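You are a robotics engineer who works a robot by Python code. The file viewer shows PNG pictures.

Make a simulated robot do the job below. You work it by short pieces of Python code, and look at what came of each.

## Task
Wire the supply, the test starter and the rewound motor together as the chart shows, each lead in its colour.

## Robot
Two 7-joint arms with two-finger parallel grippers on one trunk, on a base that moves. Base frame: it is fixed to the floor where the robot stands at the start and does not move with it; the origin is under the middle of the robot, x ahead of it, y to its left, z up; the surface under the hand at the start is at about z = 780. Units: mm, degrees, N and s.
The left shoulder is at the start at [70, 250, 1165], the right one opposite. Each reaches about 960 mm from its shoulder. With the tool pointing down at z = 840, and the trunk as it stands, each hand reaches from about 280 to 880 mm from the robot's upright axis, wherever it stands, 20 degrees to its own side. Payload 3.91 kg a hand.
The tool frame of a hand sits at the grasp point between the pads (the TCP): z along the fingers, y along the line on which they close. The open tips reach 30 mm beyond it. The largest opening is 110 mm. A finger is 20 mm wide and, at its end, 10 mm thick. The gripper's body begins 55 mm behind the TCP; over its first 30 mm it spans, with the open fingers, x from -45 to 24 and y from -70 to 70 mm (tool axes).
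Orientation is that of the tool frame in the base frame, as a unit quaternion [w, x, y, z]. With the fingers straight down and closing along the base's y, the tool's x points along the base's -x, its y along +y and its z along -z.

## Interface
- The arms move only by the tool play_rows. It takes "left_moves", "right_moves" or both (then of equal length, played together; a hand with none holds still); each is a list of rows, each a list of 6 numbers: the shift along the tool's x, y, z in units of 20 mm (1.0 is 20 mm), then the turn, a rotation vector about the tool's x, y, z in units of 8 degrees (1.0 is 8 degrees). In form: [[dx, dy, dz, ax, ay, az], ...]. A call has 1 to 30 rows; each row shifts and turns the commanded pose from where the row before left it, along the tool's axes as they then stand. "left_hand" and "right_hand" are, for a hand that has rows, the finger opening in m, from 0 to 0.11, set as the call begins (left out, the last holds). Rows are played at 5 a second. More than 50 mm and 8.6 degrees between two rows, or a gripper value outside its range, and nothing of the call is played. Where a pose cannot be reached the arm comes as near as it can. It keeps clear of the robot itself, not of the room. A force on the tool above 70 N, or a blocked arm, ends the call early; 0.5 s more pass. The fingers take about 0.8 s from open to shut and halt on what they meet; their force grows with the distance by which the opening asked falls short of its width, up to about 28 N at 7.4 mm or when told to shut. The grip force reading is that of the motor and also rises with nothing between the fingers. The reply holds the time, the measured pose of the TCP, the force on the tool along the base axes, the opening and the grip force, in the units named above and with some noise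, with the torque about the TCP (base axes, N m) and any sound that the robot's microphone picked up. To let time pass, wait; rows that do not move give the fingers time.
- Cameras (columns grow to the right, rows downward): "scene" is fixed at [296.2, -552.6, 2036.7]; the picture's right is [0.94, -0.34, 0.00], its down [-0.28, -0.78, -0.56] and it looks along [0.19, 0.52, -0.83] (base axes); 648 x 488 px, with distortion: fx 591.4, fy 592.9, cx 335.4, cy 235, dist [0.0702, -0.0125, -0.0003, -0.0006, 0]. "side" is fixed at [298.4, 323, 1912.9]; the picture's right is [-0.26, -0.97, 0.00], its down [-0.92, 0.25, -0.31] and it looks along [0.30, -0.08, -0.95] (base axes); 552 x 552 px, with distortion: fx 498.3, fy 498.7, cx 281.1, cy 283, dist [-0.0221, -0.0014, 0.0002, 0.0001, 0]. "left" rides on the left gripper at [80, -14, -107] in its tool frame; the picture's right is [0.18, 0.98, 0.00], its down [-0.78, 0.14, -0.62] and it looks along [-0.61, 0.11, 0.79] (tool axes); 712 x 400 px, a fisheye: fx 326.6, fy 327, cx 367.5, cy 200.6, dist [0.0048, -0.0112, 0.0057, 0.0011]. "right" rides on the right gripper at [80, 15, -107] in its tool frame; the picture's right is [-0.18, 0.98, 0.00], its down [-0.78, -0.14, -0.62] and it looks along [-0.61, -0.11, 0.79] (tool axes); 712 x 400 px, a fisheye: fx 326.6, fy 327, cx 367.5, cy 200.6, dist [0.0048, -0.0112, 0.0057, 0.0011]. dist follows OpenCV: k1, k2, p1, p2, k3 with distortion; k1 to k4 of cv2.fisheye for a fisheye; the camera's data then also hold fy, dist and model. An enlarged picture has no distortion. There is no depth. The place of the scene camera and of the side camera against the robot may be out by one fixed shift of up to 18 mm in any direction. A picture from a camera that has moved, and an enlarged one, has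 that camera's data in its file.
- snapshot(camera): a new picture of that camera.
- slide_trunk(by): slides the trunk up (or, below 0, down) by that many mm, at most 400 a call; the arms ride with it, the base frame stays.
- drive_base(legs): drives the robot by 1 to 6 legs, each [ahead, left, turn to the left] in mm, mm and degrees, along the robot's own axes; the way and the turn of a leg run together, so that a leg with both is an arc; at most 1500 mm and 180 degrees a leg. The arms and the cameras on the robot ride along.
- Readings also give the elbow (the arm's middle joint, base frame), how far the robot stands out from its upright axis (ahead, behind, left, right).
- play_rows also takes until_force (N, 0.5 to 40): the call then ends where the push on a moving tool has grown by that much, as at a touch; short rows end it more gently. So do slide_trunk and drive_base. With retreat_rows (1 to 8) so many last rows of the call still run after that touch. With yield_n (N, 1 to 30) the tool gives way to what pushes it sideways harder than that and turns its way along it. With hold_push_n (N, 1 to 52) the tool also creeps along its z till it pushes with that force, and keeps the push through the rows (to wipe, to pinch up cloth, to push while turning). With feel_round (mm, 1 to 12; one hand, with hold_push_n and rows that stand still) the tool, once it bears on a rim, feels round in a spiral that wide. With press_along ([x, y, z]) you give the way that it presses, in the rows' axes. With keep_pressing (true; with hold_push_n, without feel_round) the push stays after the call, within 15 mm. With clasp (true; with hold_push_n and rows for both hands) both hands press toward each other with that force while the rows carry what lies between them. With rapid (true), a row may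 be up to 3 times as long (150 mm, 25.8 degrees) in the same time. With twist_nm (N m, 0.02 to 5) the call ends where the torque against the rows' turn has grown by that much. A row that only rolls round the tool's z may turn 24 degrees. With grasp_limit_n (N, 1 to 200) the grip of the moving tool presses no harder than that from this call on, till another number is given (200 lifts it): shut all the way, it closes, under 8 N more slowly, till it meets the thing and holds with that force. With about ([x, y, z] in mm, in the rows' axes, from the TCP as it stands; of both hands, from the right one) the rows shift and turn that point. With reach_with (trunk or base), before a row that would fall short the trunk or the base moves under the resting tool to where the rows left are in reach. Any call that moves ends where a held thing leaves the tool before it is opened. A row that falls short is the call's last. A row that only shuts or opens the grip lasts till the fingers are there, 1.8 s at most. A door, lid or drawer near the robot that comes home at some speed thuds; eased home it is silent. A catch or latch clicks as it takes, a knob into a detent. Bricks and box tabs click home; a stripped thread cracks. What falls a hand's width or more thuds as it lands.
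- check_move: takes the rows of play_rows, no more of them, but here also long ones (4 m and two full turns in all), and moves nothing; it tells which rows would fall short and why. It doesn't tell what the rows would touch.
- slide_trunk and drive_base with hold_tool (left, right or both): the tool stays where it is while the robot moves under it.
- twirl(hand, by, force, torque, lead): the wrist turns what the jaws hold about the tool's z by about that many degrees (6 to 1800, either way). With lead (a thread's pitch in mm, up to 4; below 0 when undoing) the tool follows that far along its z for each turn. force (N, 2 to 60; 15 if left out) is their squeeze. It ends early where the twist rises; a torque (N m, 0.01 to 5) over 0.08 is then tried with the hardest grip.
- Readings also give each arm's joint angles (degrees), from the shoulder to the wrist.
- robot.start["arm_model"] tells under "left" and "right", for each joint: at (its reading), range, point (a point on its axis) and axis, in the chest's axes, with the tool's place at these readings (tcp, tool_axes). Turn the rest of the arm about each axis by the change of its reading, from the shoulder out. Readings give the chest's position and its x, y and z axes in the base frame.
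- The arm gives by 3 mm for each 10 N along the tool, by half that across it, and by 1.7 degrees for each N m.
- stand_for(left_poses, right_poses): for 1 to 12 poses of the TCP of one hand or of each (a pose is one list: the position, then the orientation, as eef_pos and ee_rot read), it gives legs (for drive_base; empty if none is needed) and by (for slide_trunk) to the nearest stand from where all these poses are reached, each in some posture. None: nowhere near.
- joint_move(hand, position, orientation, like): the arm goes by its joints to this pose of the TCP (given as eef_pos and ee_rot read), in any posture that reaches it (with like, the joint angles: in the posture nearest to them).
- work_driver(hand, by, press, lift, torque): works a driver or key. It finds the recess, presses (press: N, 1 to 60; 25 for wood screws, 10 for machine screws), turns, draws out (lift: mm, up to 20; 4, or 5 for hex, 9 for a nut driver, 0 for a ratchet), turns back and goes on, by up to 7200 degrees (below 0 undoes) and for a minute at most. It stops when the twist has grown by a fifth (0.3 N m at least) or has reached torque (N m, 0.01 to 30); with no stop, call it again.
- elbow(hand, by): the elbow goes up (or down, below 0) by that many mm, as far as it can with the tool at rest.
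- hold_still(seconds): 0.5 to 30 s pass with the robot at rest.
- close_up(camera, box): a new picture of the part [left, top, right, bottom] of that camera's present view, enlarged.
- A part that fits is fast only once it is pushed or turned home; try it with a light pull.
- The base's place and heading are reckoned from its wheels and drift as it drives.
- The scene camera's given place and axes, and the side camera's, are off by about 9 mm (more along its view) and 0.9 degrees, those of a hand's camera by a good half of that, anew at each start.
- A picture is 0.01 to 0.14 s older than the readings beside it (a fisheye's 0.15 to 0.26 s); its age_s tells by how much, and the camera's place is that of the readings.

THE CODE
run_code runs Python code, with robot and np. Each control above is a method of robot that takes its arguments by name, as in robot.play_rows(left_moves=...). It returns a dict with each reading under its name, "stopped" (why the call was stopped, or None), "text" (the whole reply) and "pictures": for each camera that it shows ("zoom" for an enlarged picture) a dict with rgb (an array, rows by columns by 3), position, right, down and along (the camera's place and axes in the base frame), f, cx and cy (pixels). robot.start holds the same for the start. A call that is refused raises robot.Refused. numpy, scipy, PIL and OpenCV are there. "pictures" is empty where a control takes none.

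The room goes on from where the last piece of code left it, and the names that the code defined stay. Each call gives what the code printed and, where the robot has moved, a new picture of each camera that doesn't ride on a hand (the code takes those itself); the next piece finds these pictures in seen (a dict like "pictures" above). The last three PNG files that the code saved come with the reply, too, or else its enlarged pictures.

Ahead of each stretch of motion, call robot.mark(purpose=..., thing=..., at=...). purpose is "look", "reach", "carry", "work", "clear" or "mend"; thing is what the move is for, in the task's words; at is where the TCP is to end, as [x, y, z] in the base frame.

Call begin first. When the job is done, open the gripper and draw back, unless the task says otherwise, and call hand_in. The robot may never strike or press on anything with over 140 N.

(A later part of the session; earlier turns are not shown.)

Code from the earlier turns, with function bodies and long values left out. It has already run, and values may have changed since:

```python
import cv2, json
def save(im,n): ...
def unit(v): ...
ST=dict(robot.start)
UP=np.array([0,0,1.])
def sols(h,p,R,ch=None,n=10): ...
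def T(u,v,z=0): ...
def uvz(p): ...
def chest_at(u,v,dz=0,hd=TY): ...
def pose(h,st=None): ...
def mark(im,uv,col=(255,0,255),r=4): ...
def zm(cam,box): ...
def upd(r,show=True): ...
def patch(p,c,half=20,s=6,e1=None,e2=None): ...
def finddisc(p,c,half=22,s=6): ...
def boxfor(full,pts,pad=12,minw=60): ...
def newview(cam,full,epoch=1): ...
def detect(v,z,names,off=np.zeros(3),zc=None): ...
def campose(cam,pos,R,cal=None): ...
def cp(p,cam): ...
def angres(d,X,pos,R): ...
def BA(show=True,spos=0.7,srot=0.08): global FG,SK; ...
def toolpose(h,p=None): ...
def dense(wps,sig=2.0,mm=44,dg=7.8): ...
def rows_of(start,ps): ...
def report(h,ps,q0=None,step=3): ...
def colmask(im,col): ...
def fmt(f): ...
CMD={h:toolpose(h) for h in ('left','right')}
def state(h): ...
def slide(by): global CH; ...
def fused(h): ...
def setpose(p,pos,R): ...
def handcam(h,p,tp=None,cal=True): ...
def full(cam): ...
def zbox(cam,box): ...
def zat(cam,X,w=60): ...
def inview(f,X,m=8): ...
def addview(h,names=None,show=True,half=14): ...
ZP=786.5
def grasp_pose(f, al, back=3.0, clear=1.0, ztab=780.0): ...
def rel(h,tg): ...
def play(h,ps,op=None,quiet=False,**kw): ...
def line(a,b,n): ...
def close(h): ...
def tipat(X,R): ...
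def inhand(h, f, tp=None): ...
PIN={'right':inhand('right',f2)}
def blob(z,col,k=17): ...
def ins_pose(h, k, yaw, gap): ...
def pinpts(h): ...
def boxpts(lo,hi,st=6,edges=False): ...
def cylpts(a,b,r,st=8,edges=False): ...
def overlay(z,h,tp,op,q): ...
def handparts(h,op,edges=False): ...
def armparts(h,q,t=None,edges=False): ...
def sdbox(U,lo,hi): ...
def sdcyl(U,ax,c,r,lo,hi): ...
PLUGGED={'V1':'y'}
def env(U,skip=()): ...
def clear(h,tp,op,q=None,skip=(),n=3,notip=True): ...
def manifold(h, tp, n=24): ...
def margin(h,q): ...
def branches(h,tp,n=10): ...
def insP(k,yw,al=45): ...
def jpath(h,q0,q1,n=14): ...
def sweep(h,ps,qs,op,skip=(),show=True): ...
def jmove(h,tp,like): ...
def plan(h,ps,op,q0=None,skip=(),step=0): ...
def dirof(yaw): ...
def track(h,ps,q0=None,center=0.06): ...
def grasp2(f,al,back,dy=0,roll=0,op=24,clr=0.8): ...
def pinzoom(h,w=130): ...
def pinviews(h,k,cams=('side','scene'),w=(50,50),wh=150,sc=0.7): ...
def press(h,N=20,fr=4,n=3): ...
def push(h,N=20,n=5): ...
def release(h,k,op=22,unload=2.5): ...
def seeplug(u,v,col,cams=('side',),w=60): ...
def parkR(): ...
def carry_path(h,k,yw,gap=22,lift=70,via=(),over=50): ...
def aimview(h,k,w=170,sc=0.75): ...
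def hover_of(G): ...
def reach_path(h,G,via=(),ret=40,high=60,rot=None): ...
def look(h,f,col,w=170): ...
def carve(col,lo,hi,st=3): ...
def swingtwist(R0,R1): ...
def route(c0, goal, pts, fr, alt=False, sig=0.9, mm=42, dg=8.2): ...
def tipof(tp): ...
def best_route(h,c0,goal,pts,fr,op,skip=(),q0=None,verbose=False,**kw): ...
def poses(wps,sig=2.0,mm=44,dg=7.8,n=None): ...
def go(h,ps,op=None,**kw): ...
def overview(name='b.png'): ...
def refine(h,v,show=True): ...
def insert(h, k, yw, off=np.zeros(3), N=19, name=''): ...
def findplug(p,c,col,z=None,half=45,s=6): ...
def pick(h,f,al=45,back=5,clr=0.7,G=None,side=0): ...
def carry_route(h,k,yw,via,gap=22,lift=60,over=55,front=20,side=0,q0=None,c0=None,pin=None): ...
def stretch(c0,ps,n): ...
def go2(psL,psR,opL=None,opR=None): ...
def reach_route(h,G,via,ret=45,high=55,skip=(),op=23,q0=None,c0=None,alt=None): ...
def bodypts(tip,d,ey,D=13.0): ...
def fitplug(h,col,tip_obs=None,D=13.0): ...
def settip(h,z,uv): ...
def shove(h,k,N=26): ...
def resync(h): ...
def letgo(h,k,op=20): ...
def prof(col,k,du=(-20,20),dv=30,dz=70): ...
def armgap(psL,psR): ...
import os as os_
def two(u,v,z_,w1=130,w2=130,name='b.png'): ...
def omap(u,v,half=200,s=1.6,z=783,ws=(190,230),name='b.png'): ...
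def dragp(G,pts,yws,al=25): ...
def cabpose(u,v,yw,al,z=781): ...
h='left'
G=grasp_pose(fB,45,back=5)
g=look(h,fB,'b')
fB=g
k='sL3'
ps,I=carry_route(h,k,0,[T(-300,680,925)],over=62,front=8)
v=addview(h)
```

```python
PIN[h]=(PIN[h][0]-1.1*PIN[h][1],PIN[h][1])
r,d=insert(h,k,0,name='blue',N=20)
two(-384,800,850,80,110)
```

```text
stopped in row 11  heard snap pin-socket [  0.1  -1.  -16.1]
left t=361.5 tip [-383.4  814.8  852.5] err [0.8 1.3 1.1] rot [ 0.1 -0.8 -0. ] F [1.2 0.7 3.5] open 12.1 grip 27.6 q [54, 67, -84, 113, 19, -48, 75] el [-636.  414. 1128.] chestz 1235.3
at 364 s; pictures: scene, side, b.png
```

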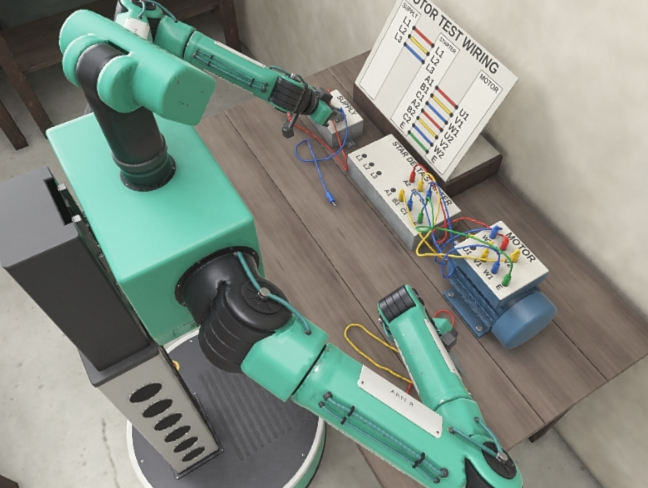

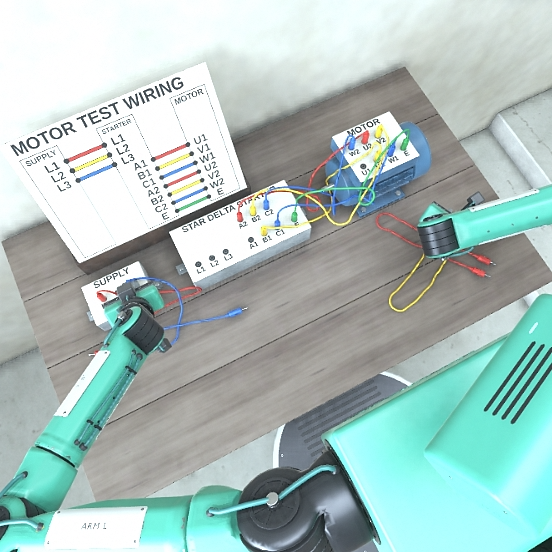

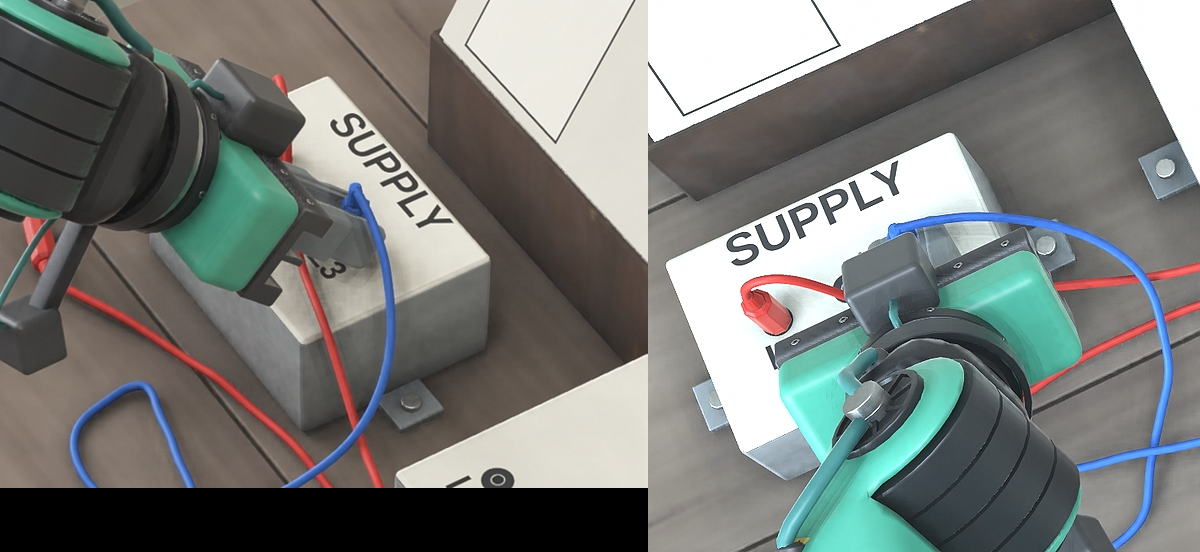

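```python
PLUGGED['sL3']='b'; letgo(h,'sL3',20); resync(h)
fB2=seeplug(-195,682,'b',('scene','side'))
U=carve('b',(-450,630,778),(-200,860,930),3)
print('blue top',[(v0,U[np.abs(U[:,1]-v0)<3][:,[0,2]].max(0).round().tolist()) for v0 in range(660,850,20) if (np.abs(U[:,1]-v0)<3).any()])
VERB=True
for al in (45,50):
    G=grasp_pose(fB2,al,back=5); print(al,clear(h,G,22),[b[1].round().tolist() for b in branches(h,G)])
G=grasp_pose(fB2,45,back=5)
ps,qg=reach_route(h,G,[T(-300,700,930)],high=45,skip=('sL3',))
carry_route(h,'L3',0,[T(-170,690,920)],q0=qg,c0=G,pin=inhand(h,fB2,G),over=40)
omap(-300,700,200,1.6,ws=(190,230))
```

```text
left t=365.6 tip [-383.4  814.8  850.6] err [ 0.7  1.6 -0.6] rot [-0.1 -0.2  0.1] F [-0.1 -0.2  0.6] open 19.9 grip 0.1 q [55, 66, -84, 113, 20, -48, 74] el [-641.  417. 1132.] chestz 1235.6 None
scene uvz [-203.3  663.6  786.5] yaw -83.8 w 13.3 l 30.6
side uvz [-202.3  662.8  786.5] yaw -83.8 w 13.5 l 29.5
blue top [(660, [-201, 910]), (680, [-255, 886]), (700, [-318, 826]), (720, [-309, 805]), (740, [-300, 820]), (760, [-297, 835]), (780, [-306, 928]), (800, [-327, 910]), (820, [-360, 877]), (840, [-396, 817])]
45 [(16.0, 'rail', 'sta'), (24.0, 'body', 'sta'), (47.7, 'dbox', 'table')] [[40.0, 57.0, -72.0, 103.0, 103.0, -49.0, 108.0], [60.0, 58.0, -97.0, 103.0, -65.0, 39.0, -77.0], [93.0, -22.0, 145.0, 103.0, -79.0, -82.0, -1.0]]
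50 [(16.0, 'rail', 'sta'), (24.0, 'body', 'sta'), (55.1, 'fin-1', 'sta')] [[42.0, 56.0, -73.0, 106.0, 96.0, -51.0, 116.0]]
   option -104 18 [ 48.  60. -78. 106. 107. -48. 109.] err 0.0 lowest elbow 1095 margin 18
   option 256 30 [  82.   57. -122.  106.  -48.   31.  -86.] err 81.9 lowest elbow 1142 margin 1
twist -104 left 18 rows; end q [ 48.  60. -78. 106. 107. -48. 109.] elbow [-615.  436. 1095.] min margin 18 max err 0.0 clear [(16.5, 'tip1', 'sup', 0), (27.4, 'rail', 'sta', 17), (36.6, 'tip1', 'sup', 1)]
  at grasp [ 46.  58. -79. 103. 106. -46. 107.] [(16.0, 'rail', 'sta'), (24.0, 'body', 'sta')]
   option 104 18 [ 69.  40. -96. 120.  20. -79.  91.] err 0.0 lowest elbow 1086 margin 14
   option -256 30 [  4. -22.  -4. 120. 161.  79. 171.] err 118.2 lowest elbow 868 margin 1
twist 104 left 18 rows; end q [ 69.  40. -96. 120.  20. -79.  91.] elbow [-522.  566. 1118.] min margin 14 max err 0.0 clear [(17.5, 'rail', 'sta', 0), (39.7, 'rail', 'sta', 1), (44.4, 'tip-1', 'sta', 17)]
  seated [ 65.  40. -97. 117.  16. -76.  92.] [(19.1, 'fin-1', 'sta'), (19.1, 'fin1', 'sta'), (60.5, 'tip-1', 'pA2')]
  last tips [[-5, -68, 79], [-4, -57, 81], [-3, -46, 84], [-1, -35, 87], [0, -23, 87], [0, -9, 65], [0, -2, 51]]
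at 368 s; pictures: scene, side, b.png
```

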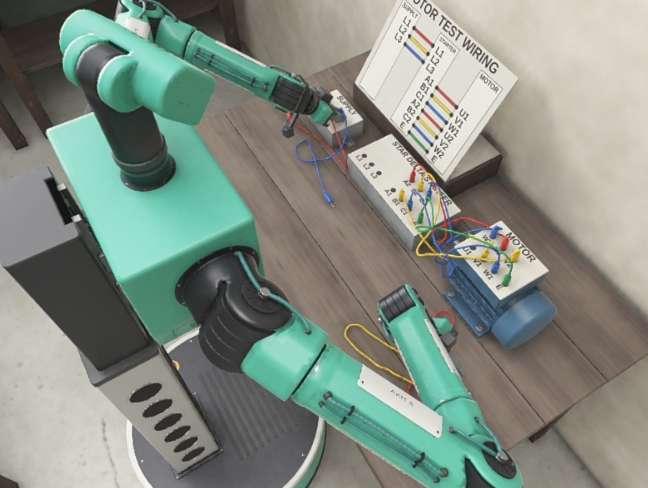

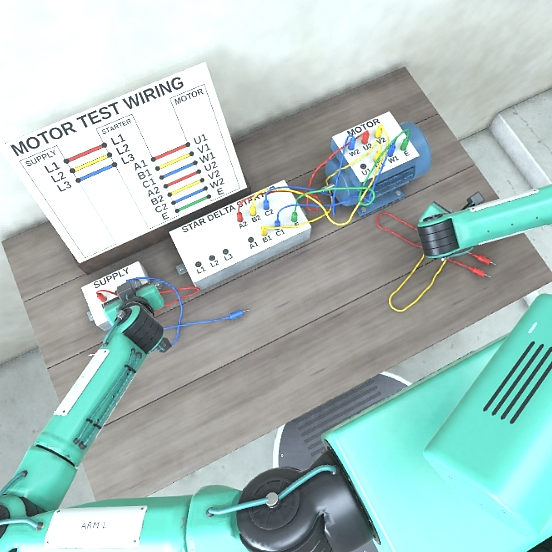

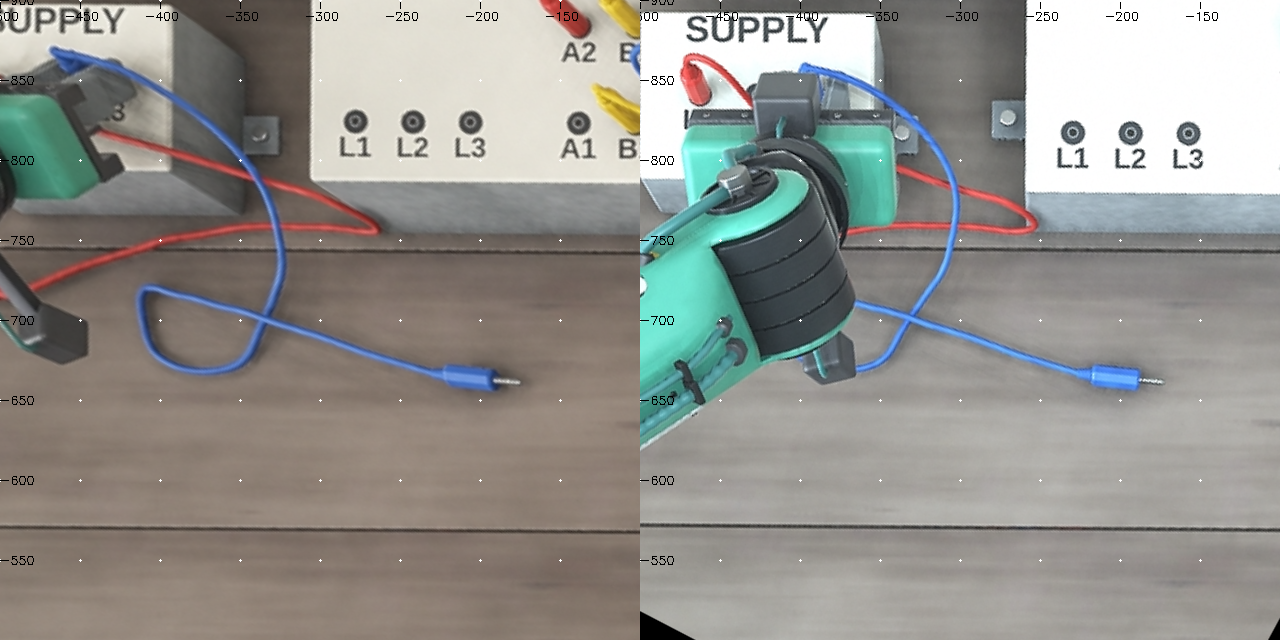

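```python
VERB=False
robot.mark(purpose='reach',thing='other plug of the blue lead',at=G[0].tolist())
go(h,ps)
g=look(h,fB2,'b')
two(-400,790,840,100,130)
```

```text
left t=371.7 tip [-211.1  667.3  817.9] err [-1.3  3.2 -0.6] rot [ 0.3  0.1 -0.3] F [-0.6  1.  -0.9] open 19.9 grip 0.1 q [49, 60, -79, 106, 108, -48, 109] el [-614.  436. 1094.] chestz 1236.2
left uvz [-203.7  655.7  786.5] yaw -85.8 w 12.9 l 30.3
at 372 s; pictures: scene, side, a.png, b.png
```

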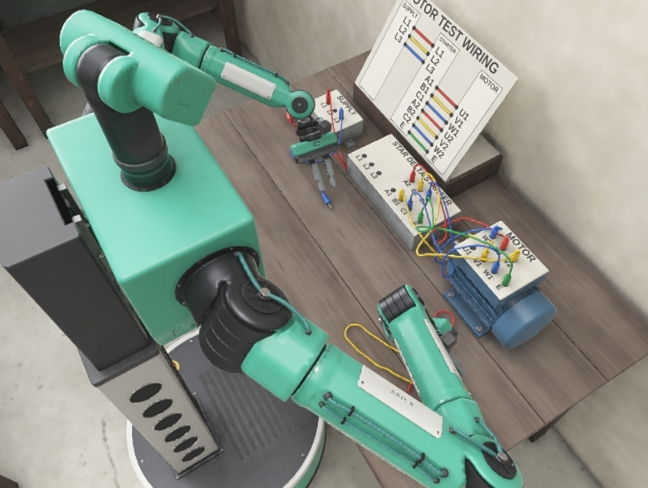

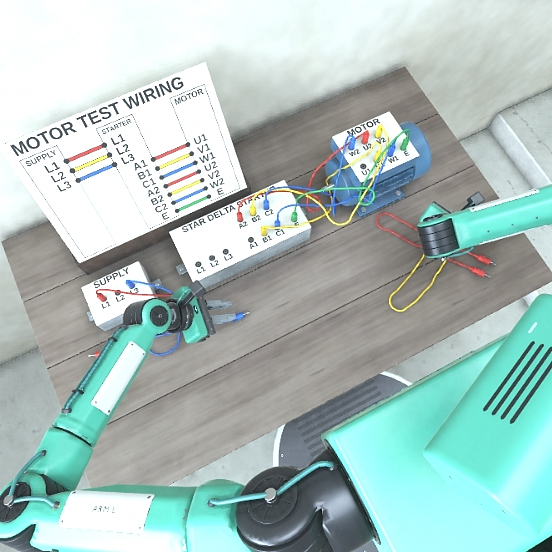

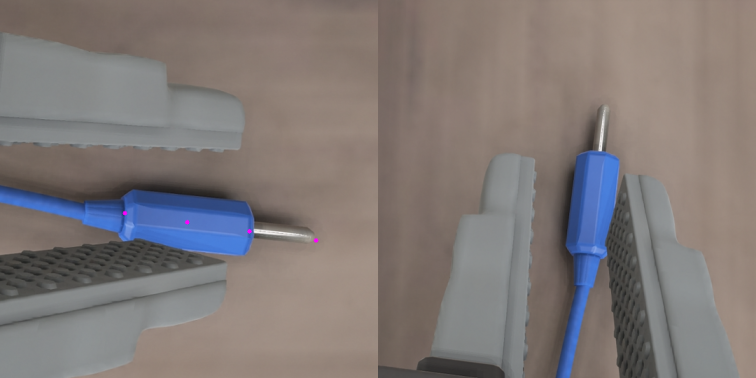

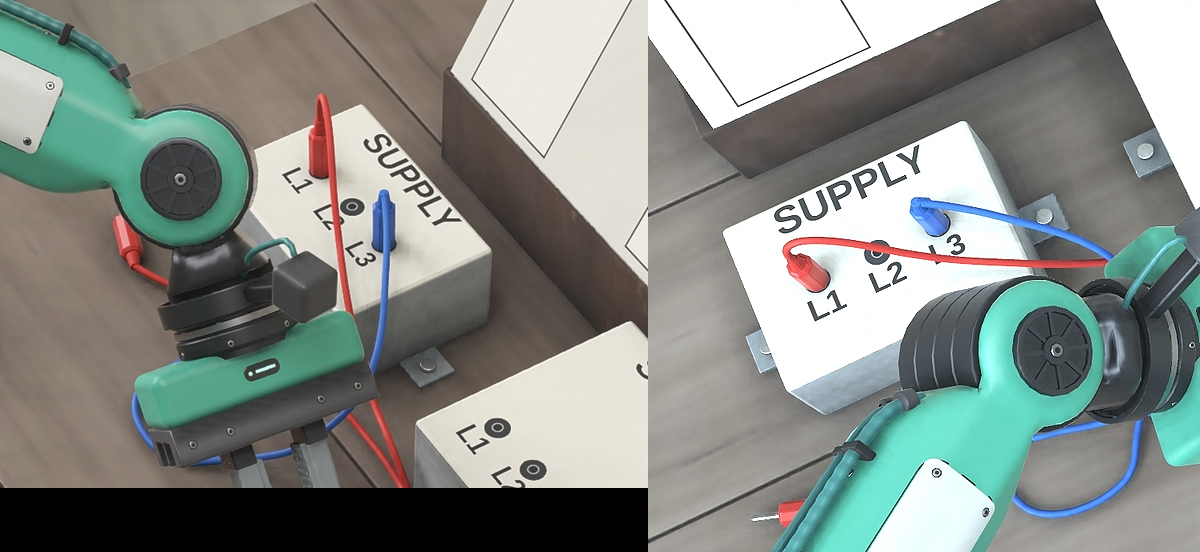

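```python
def pick(h,f,al=45,back=5,clr=0.7,G=None,side=0,op=None):
    G=G or grasp_pose(f,al,back=back,clear=clr); G=rel(h,(G[0]+np.cross(UP,f['d'])*side,G[1]))
    ps=line(CMD[h],G,3); e=G[1][:,1]
    ps=[(p+e*((G[0]-p)@e)*w,R) for (p,R),w in zip(ps,(0.7,1,1))]
    play(h,ps,op,quiet=True); Fz=ST[h+'_ft_force'][2]; t0=fused(h)[0]
    p,R=CMD[h]; r=upd(robot.play_rows(**{h+'_moves':rows_of(CMD[h],[(p+UP*(0.3*max(Fz-1,0)),R)]),h+'_hand':0.0}),False); CMD[h]=(p+UP*(0.3*max(Fz-1,0)),R)
    t,R,_=fused(h); t=(t+t0)/2; cz=(t+R@[-10,0,30])[2]; t=t+UP*max(0,780-cz)
    PIN[h]=inhand(h,f,(t,R)); print('Fz',Fz,'corner',round(cz,1),'pin',PIN[h][0]); print(state(h))
    assert 10<ST[h+'_opening']<13.5
    z,im=pinzoom(h); save(cv2.resize(im,None,fx=0.5,fy=0.5,interpolation=cv2.INTER_AREA),'p.png'); return z
print(len(line(CMD[h],G,3)))
fB2=look(h,g,'b'); os_.remove('a.png')
z=pick(h,fB2,al=45,back=5,clr=1.0)
```

```text
3
left uvz [-203.7  655.7  786.5] yaw -85.8 w 12.9 l 30.3
Fz -0.2 corner 782.4 pin [17.5  0.  51.7]
left t=373.6 tip [-200.2  655.6  789.8] err [-0.1  2.3  1.3] rot [ 0.1 -0.   0.1] F [0.2 0.3 0.3] open 11.4 grip 27.9 q [47, 58, -80, 104, 107, -47, 106] el [-606.  441. 1080.] chestz 1236.2
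[[364.7, 283.1], [345.6, 431.2], [308.8, 717.8]]
at 374 s; pictures: scene, side, p.png
```

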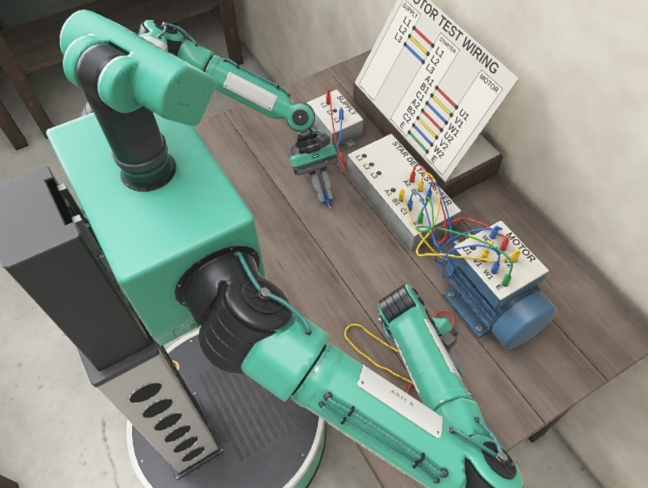

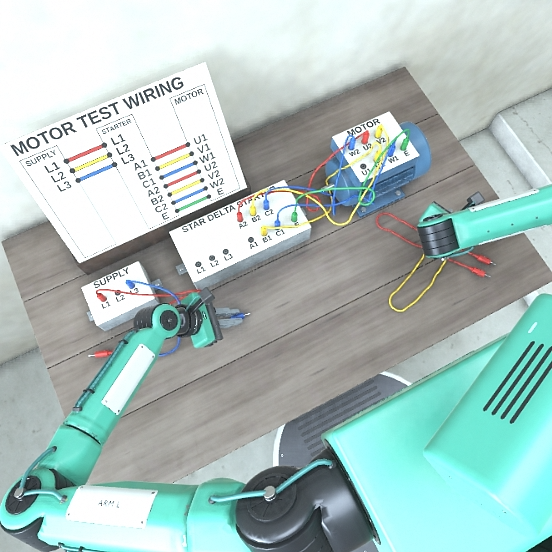

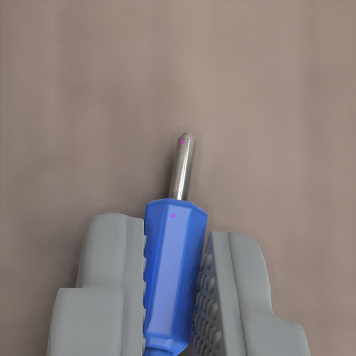

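```python
os_.remove('p.png'); k='L3'
settip(h,z,np.array([187,132])*2.0)
ps,I=carry_route(h,k,0,[T(-170,690,920)],over=40)
robot.mark(purpose='carry',thing='blue plug to starter L3',at=I[0].tolist())
go(h,ps); v=addview(h); refine(h,v); z,b,z2=aimview(h,k)
omap(-300,700,260,1.2,ws=(230,280))
```

```text
tip along 1.9 side 0.7
twist 102 left 18 rows; end q [ 69.  40. -96. 120.  20. -79.  91.] elbow [-521.  567. 1119.] min margin 15 max err 0.0 clear [(24.0, 'rail', 'sta', 0), (42.7, 'rail', 'sta', 1), (45.1, 'tip-1', 'sta', 17)]
  seated [ 65.  40. -97. 117.  16. -77.  92.] [(19.8, 'fin-1', 'sta'), (19.8, 'fin1', 'sta'), (61.1, 'tip-1', 'pA2')]
  last tips [[-4, -69, 79], [-3, -58, 82], [-2, -47, 85], [-1, -36, 88], [0, -25, 87], [1, -10, 66], [1, -3, 52]]
left t=377.7 tip [-162.3  788.7  899.2] err [-0.7  2.4 -2. ] rot [ 0.3  0.1 -0.1] F [ 0.5 -0.1 -0.1] open 11.3 grip 28.2 q [71, 40, -99, 120, 21, -78, 92] el [-521.  572. 1126.] chestz 1236.9
left {'L1': [-0.7, 0.6], 'L2': [-0.4, 0.4], 'L3': [-0.3, 0.4], 'A1': [-0.1, 0.1]}
refined by [0.13, 0.24, -0.35] [-0.1, -0.03, 0.02] rms 0.02 pin moved [0.21, 0.25, -0.35]
pin px [[347.3, 414.5], [331.6, 518.7]] socket ([-0.0, 0.04, -0.0], np.float64(14.11))
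at 378 s; pictures: scene, side, a.png, b.png
```

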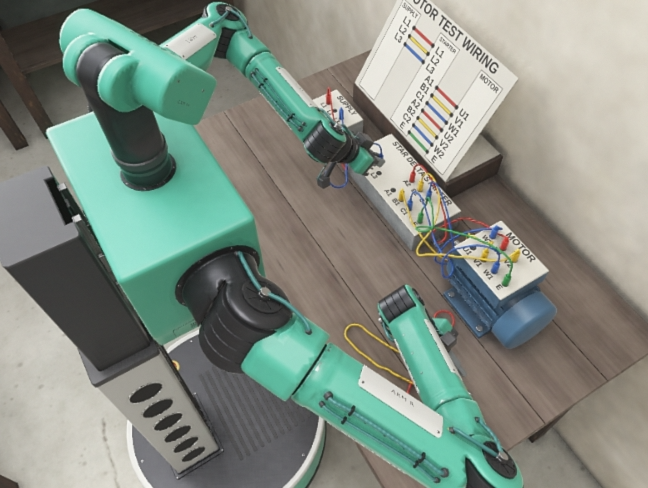

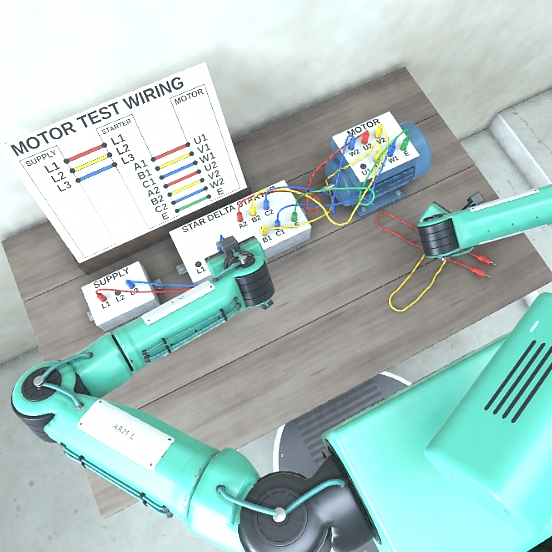

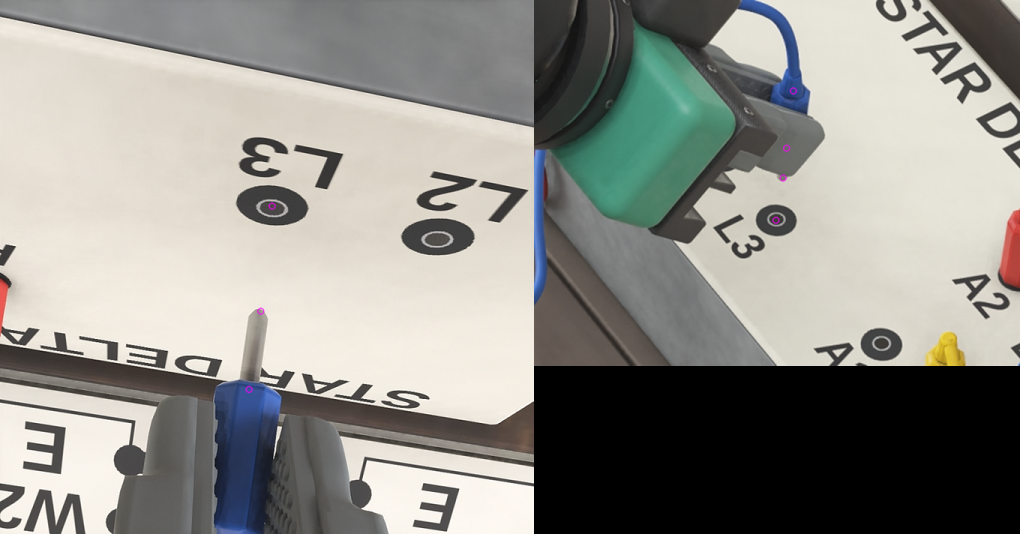

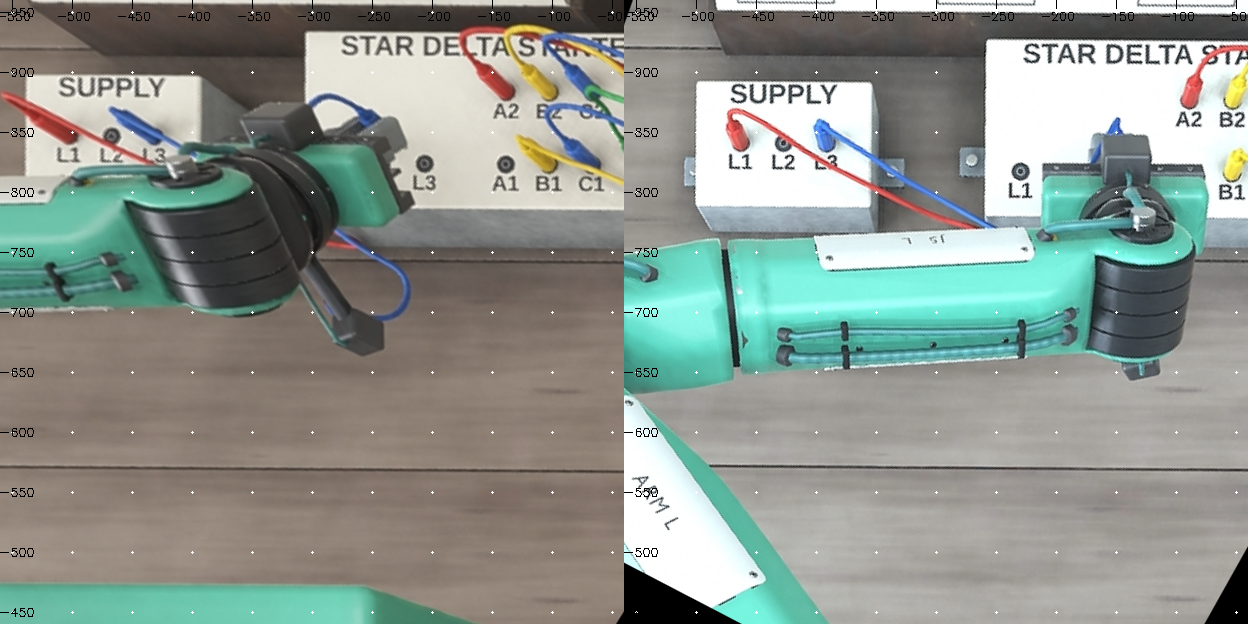

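```python
settip(h,z,np.array([258.5,309.5])/0.75)
r,d=insert(h,k,0,name='blue',N=20)
two(-200,780,850,110,140)
```

```text
tip along -0.1 side -0.4
stopped in row 13  heard snap pin-socket [ -0.4   0.1 -15.2]
left t=381.1 tip [-162.   786.9  862.6] err [-0.1  2.1 -0.9] rot [ 0.8 -0.6  0.4] F [-2.5  2.1  2.4] open 11.3 grip 27.8 q [67, 39, -100, 117, 15, -77, 94] el [-516.  567. 1107.] chestz 1234.3
at 381 s; pictures: scene, side, b.png
```

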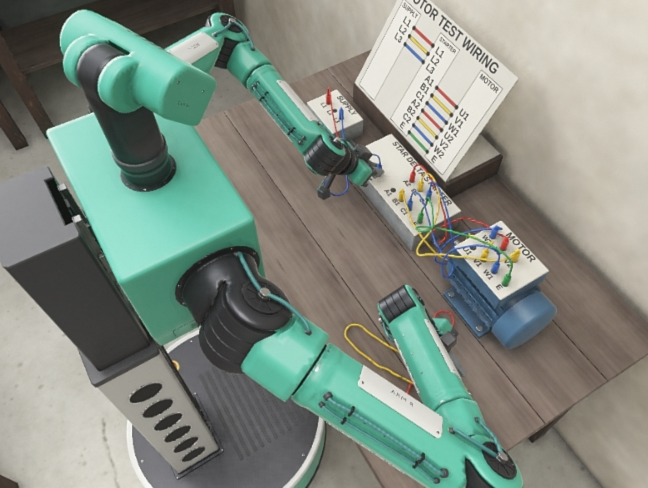

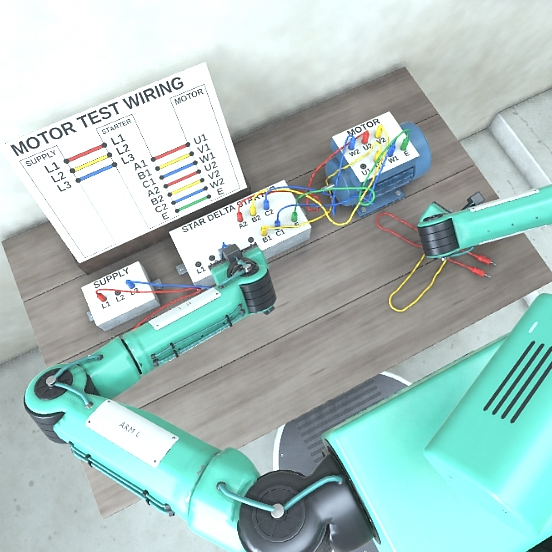

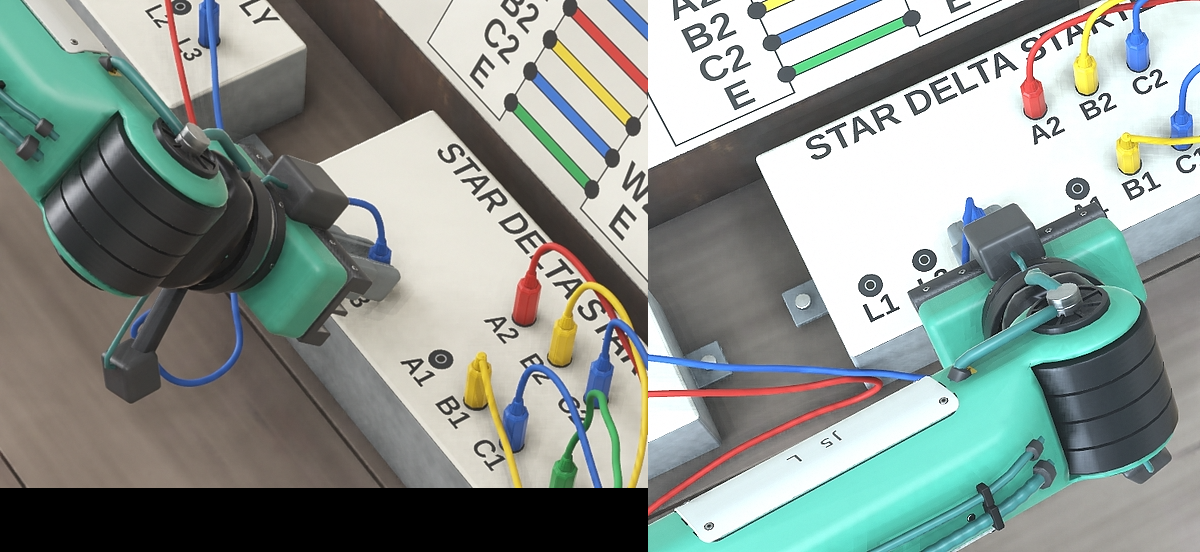

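```python
PLUGGED['L3']='b'; letgo(h,'L3',20); resync(h)
fRa1=seeplug(-512,723,'r',('scene','side'))
def turned(f,dy): y=f['yaw']+dy; return dict(f,yaw=y,d=dirof(y))
for dy in (0,-6,-10,-14):
  for al in (45,50):
    G=grasp_pose(turned(fRa1,dy),al,back=5); print(dy,al,clear(h,G,23))
VERB=True
G=grasp_pose(turned(fRa1,-10),45,back=5)
ps,qg=reach_route(h,G,[T(-230,690,940),T(-400,680,930)],high=45,skip=('L3',))
carry_route(h,'L1',0,[T(-400,680,930)],q0=qg,c0=G,pin=inhand(h,turned(fRa1,-10),G),over=40)
omap(-350,720,220,1.5,ws=(200,240))
```

```text
left t=382.2 tip [-161.4  785.2  861.1] err [ 0.2  0.7 -2.1] rot [ 0.4  0.1 -0.1] F [0.2 0.2 0.4] open 20.2 grip 0.0 q [67, 39, -100, 118, 16, -76, 94] el [-514.  567. 1105.] chestz 1234.5 None
scene None
side None
Traceback (most recent call last):
  File "code137", line 6, in <module>
    G=grasp_pose(turned(fRa1,dy),al,back=5); print(dy,al,clear(h,G,23))
                 ~~~~~~^^^^^^^^^
  File "code137", line 3, in turned
    def turned(f,dy): y=f['yaw']+dy; return dict(f,yaw=y,d=dirof(y))
                        ~^^^^^^^
TypeError: 'NoneType' object is not subscriptable
at 382 s; pictures: scene, side, 825_zoom.png, 826_zoom.png
```

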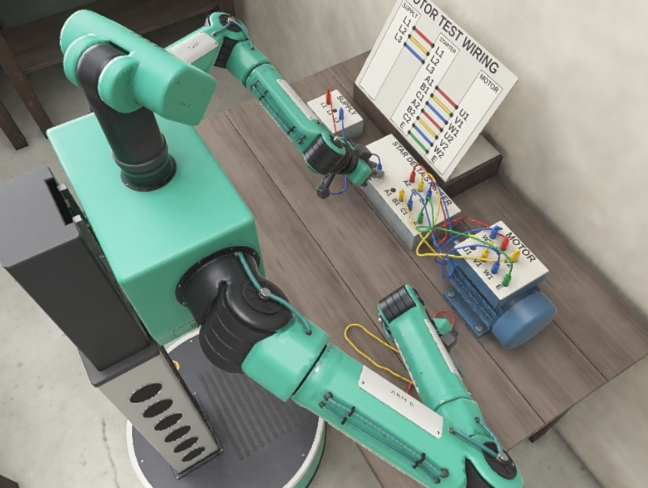

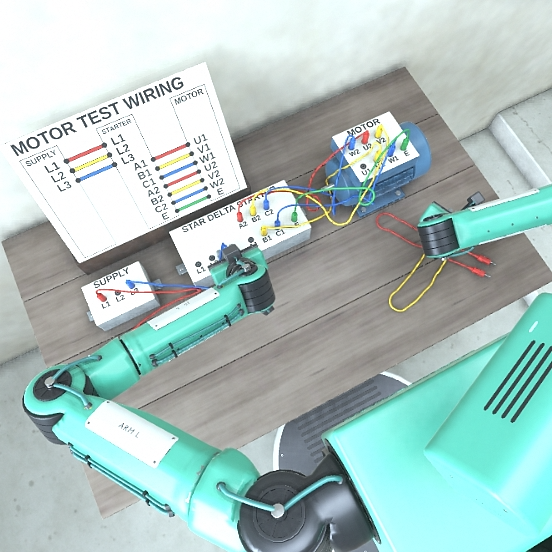

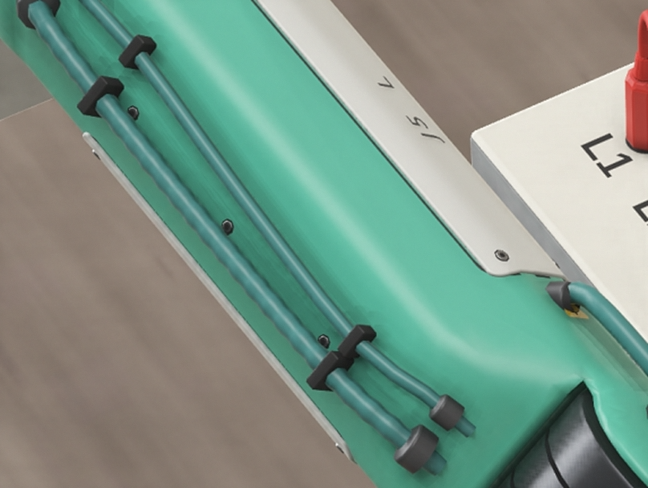

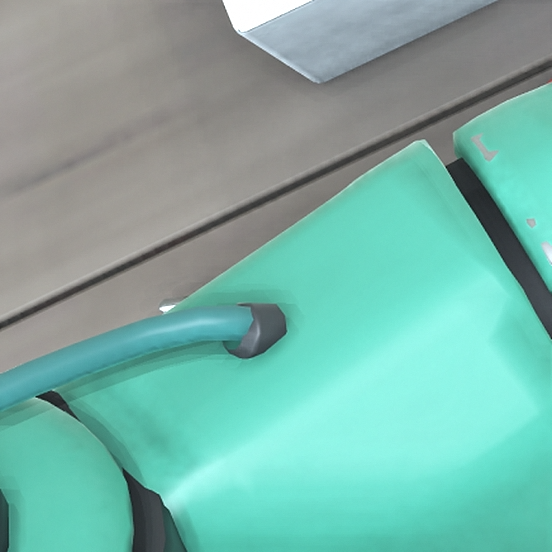

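```python
fRa1=dict(X=T(-512,722,ZP),yaw=85.,d=dirof(85.))
for dy in (0,-6,-10,-14):
  for al in (45,50):
    G=grasp_pose(turned(fRa1,dy),al,back=5); print(dy,al,clear(h,G,23))
VERB=True
G=grasp_pose(turned(fRa1,-12),45,back=5)
ps,qg=reach_route(h,G,[T(-230,700,940),T(-400,690,930)],high=45,skip=('L3',))
carry_route(h,'L1',0,[T(-400,690,930)],q0=qg,c0=G,pin=inhand(h,turned(fRa1,-12),G),over=40)
f=full('left'); save(f['rgb'],'a.png'); two(-200,740,850,110,140)
```

```text
0 45 [(-0.1, 'rail', 'sup'), (10.7, 'body', 'sup'), (22.7, 'fin1', 'sup')]
0 50 [(-0.0, 'rail', 'sup'), (13.6, 'body', 'sup'), (22.6, 'fin1', 'sup')]
-6 45 [(7.6, 'rail', 'sup'), (20.5, 'body', 'sup'), (23.4, 'fin1', 'sup')]
-6 50 [(7.7, 'rail', 'sup'), (21.1, 'body', 'sup'), (23.4, 'fin1', 'sup')]
-10 45 [(13.2, 'rail', 'sup'), (23.7, 'fin1', 'sup'), (26.9, 'body', 'sup')]
-10 50 [(13.0, 'rail', 'sup'), (23.6, 'fin1', 'sup'), (27.2, 'body', 'sup')]
-14 45 [(18.6, 'rail', 'sup'), (24.3, 'fin1', 'sup'), (28.6, 'tip1', 'sup')]
-14 50 [(18.2, 'rail', 'sup'), (23.8, 'fin1', 'sup'), (28.6, 'tip1', 'sup')]
   option 135 21 [  87.   59. -131.  112.   32.  -81.  -42.] err 0.0 lowest elbow 1110 margin 9
   option -225 30 [ 20. -22.  48. 114. -25. -69. 171.] err 60.4 lowest elbow 838 margin 1
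twist 135 left 21 rows; end q [  87.   59. -131.  112.   32.  -81.  -42.] elbow [-611.  493. 1213.] min margin 9 max err 0.0 clear [(16.7, 'tip-1', 'sta', 0), (26.8, 'fin1', 'sup', 20), (29.1, 'tip1', 'sup', 19)]
  at grasp [  83.   57. -130.  108.   30.  -79.  -41.] [(15.8, 'rail', 'sup'), (23.5, 'fin1', 'sup')]
   option -135 20 [ 62.  51. -89. 122.  19. -73.  83.] err 0.0 lowest elbow 1112 margin 9
   option 225 30 [ 106.   10. -146.  127.   27.  -85. -171.] err 184.5 lowest elbow 1202 margin 1
twist -135 left 20 rows; end q [ 62.  51. -89. 122.  19. -73.  83.] elbow [-575.  510. 1112.] min margin 9 max err 0.0 clear [(23.3, 'rail', 'sup', 0), (33.6, 'tip1', 'sup', 1), (37.5, 'tip1', 'sup', 2)]
  seated [ 59.  50. -90. 119.  15. -70.  85.] [(19.1, 'fin-1', 'sta'), (19.1, 'fin1', 'sta'), (36.5, 'fin-1', 'pL3')]
  last tips [[-89, -62, 85], [-68, -53, 87], [-47, -43, 88], [-26, -33, 89], [-6, -23, 87], [0, -9, 66], [0, -2, 51]]
at 382 s; pictures: a.png, b.png
```

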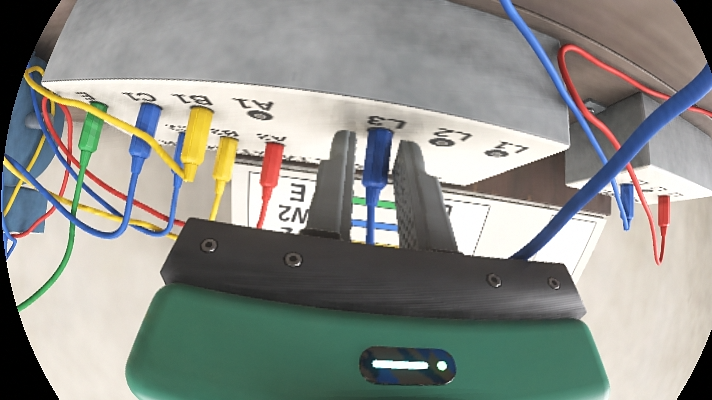

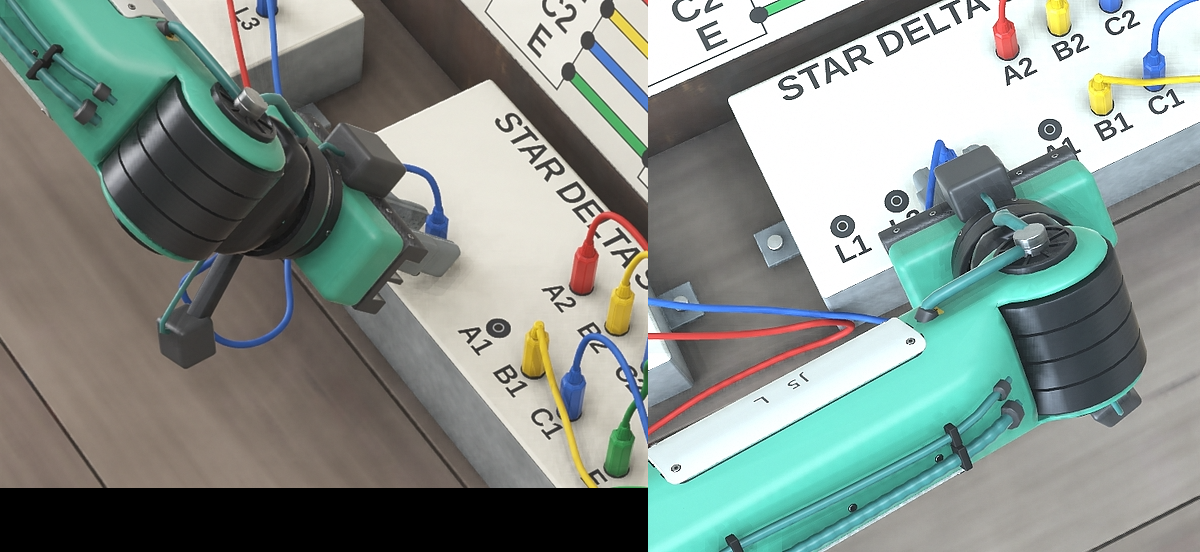

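```python
VERB=False
ps,qg=reach_route(h,G,[T(-200,695,975),T(-400,690,945)],ret=95,high=45,skip=('L3',))
print([uvz(tipof(p)).round().astype(int).tolist() for p in ps])
robot.mark(purpose='reach',thing='other plug of the red lead (supply L1 - starter L1)',at=G[0].tolist())
go(h,ps,23)
g=look(h,fRa1,'r')
omap(-350,720,220,1.5,ws=(200,240))
```

```text
twist 135 left 22 rows; end q [  87.   59. -131.  112.   32.  -81.  -41.] elbow [-611.  493. 1213.] min margin 7 max err 0.0 clear [(16.9, 'tip-1', 'sta', 0), (26.8, 'fin1', 'sup', 21), (29.1, 'tip1', 'sup', 20)]
  at grasp [  83.   57. -130.  108.   30.  -79.  -41.] [(15.8, 'rail', 'sup'), (23.5, 'fin1', 'sup')]
[[-161, 773, 873], [-161, 750, 896], [-162, 722, 925], [-169, 713, 938], [-176, 709, 946], [-183, 705, 954], [-189, 701, 962], [-197, 697, 970], [-217, 695, 972], [-250, 694, 967], [-285, 693, 962], [-320, 692, 957], [-355, 691, 952], [-389, 691, 946], [-412, 693, 936], [-429, 697, 924], [-446, 701, 911], [-463, 705, 899], [-480, 709, 887], [-497, 714, 866], [-504, 717, 834], [-506, 719, 819]]
left t=387.7 tip [-504.6  719.8  817.9] err [ 1.6  0.9 -0.5] rot [-0.6 -0.1 -0.1] F [ 0.5 -0.2 -0.4] open 22.5 grip 0.2 q [80, 61, -122, 112, 30, -83, -45] el [-619.  474. 1189.] chestz 1240.8
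left uvz [-511.8  719.2  786.5] yaw 80.5 w 13.0 l 29.9
at 388 s; pictures: scene, side, a.png, b.png
```

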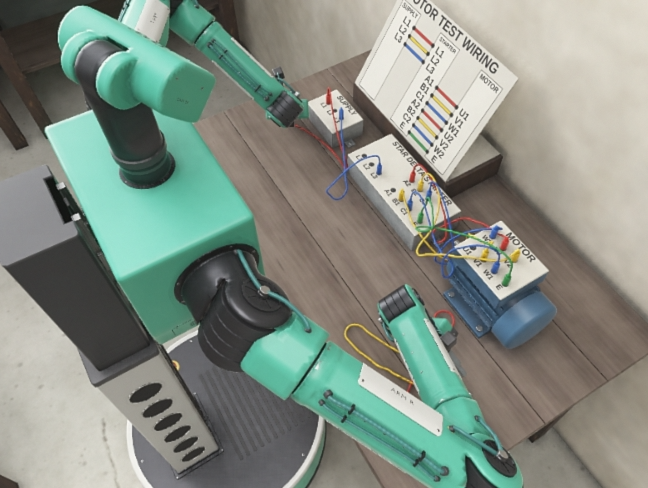

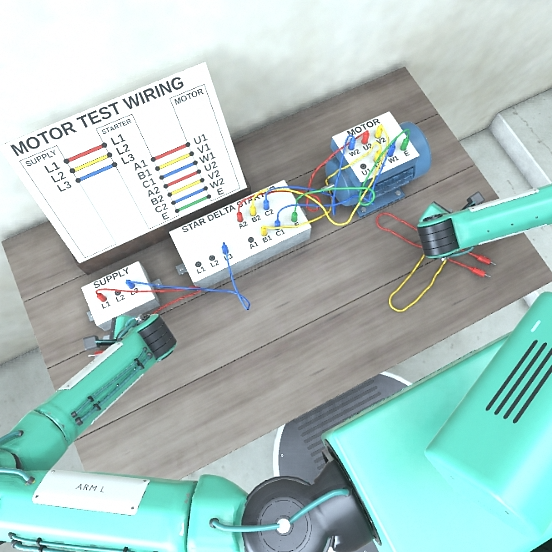

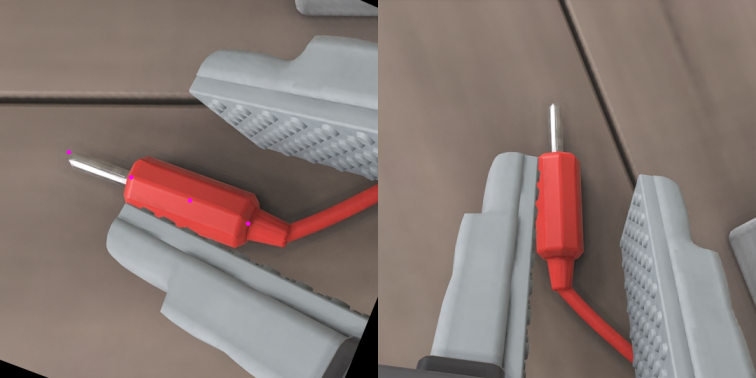

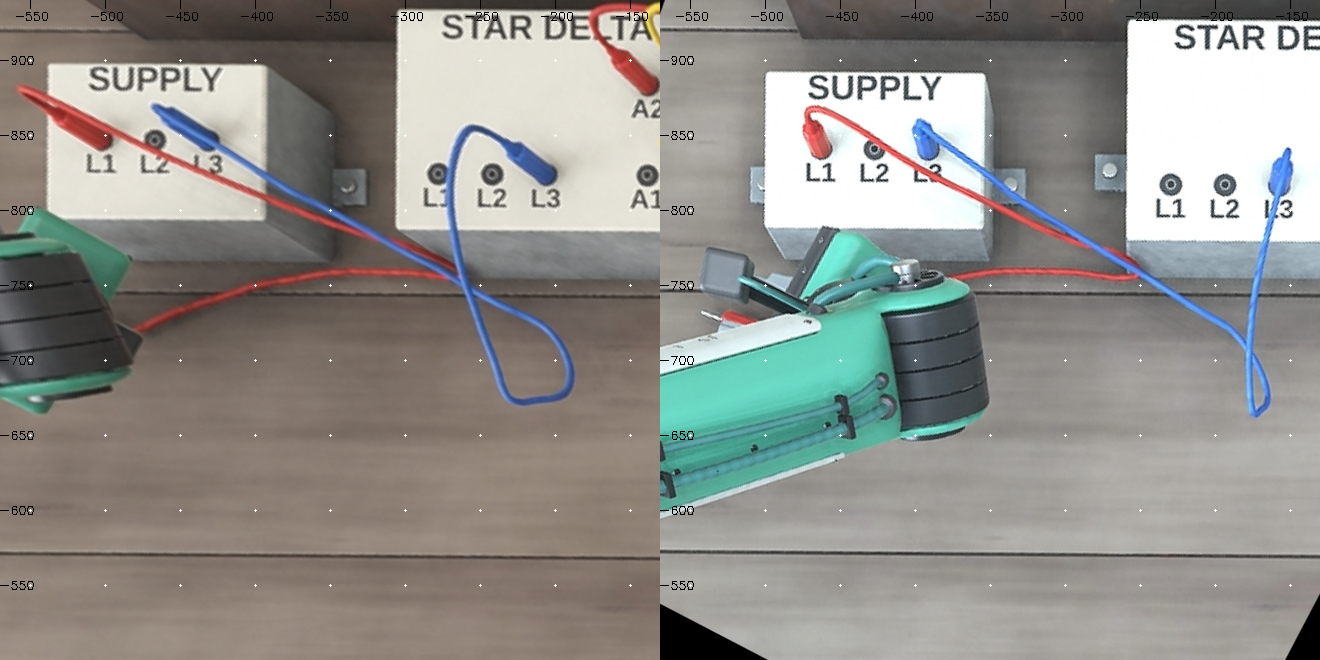

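```python
fRa1=dict(X=T(-512,718.4,ZP),yaw=82.3,d=dirof(82.3)); f_=turned(fRa1,-6)
G=grasp_pose(f_,45,back=5); print(clear(h,G,23))
z=pick(h,f_,al=45,back=5,clr=0.8)
```

```text
[(14.6, 'rail', 'sup'), (27.0, 'fin1', 'sup'), (28.1, 'body', 'sup')]
Fz 1.7 corner 781.2 pin [19.   0.  51.4]
left t=389.3 tip [-514.7  720.1  787.4] err [ 0.3  0.6 -0.8] rot [-0.   0.   0.3] F [-0.1 -1.1  1.9] open 12.0 grip 27.8 q [77, 58, -122, 107, 30, -82, -42] el [-612.  486. 1178.] chestz 1240.8
[[367.6, 282.6], [348.5, 431.1], [311.5, 718.5]]
at 389 s; pictures: scene, side, p.png
```

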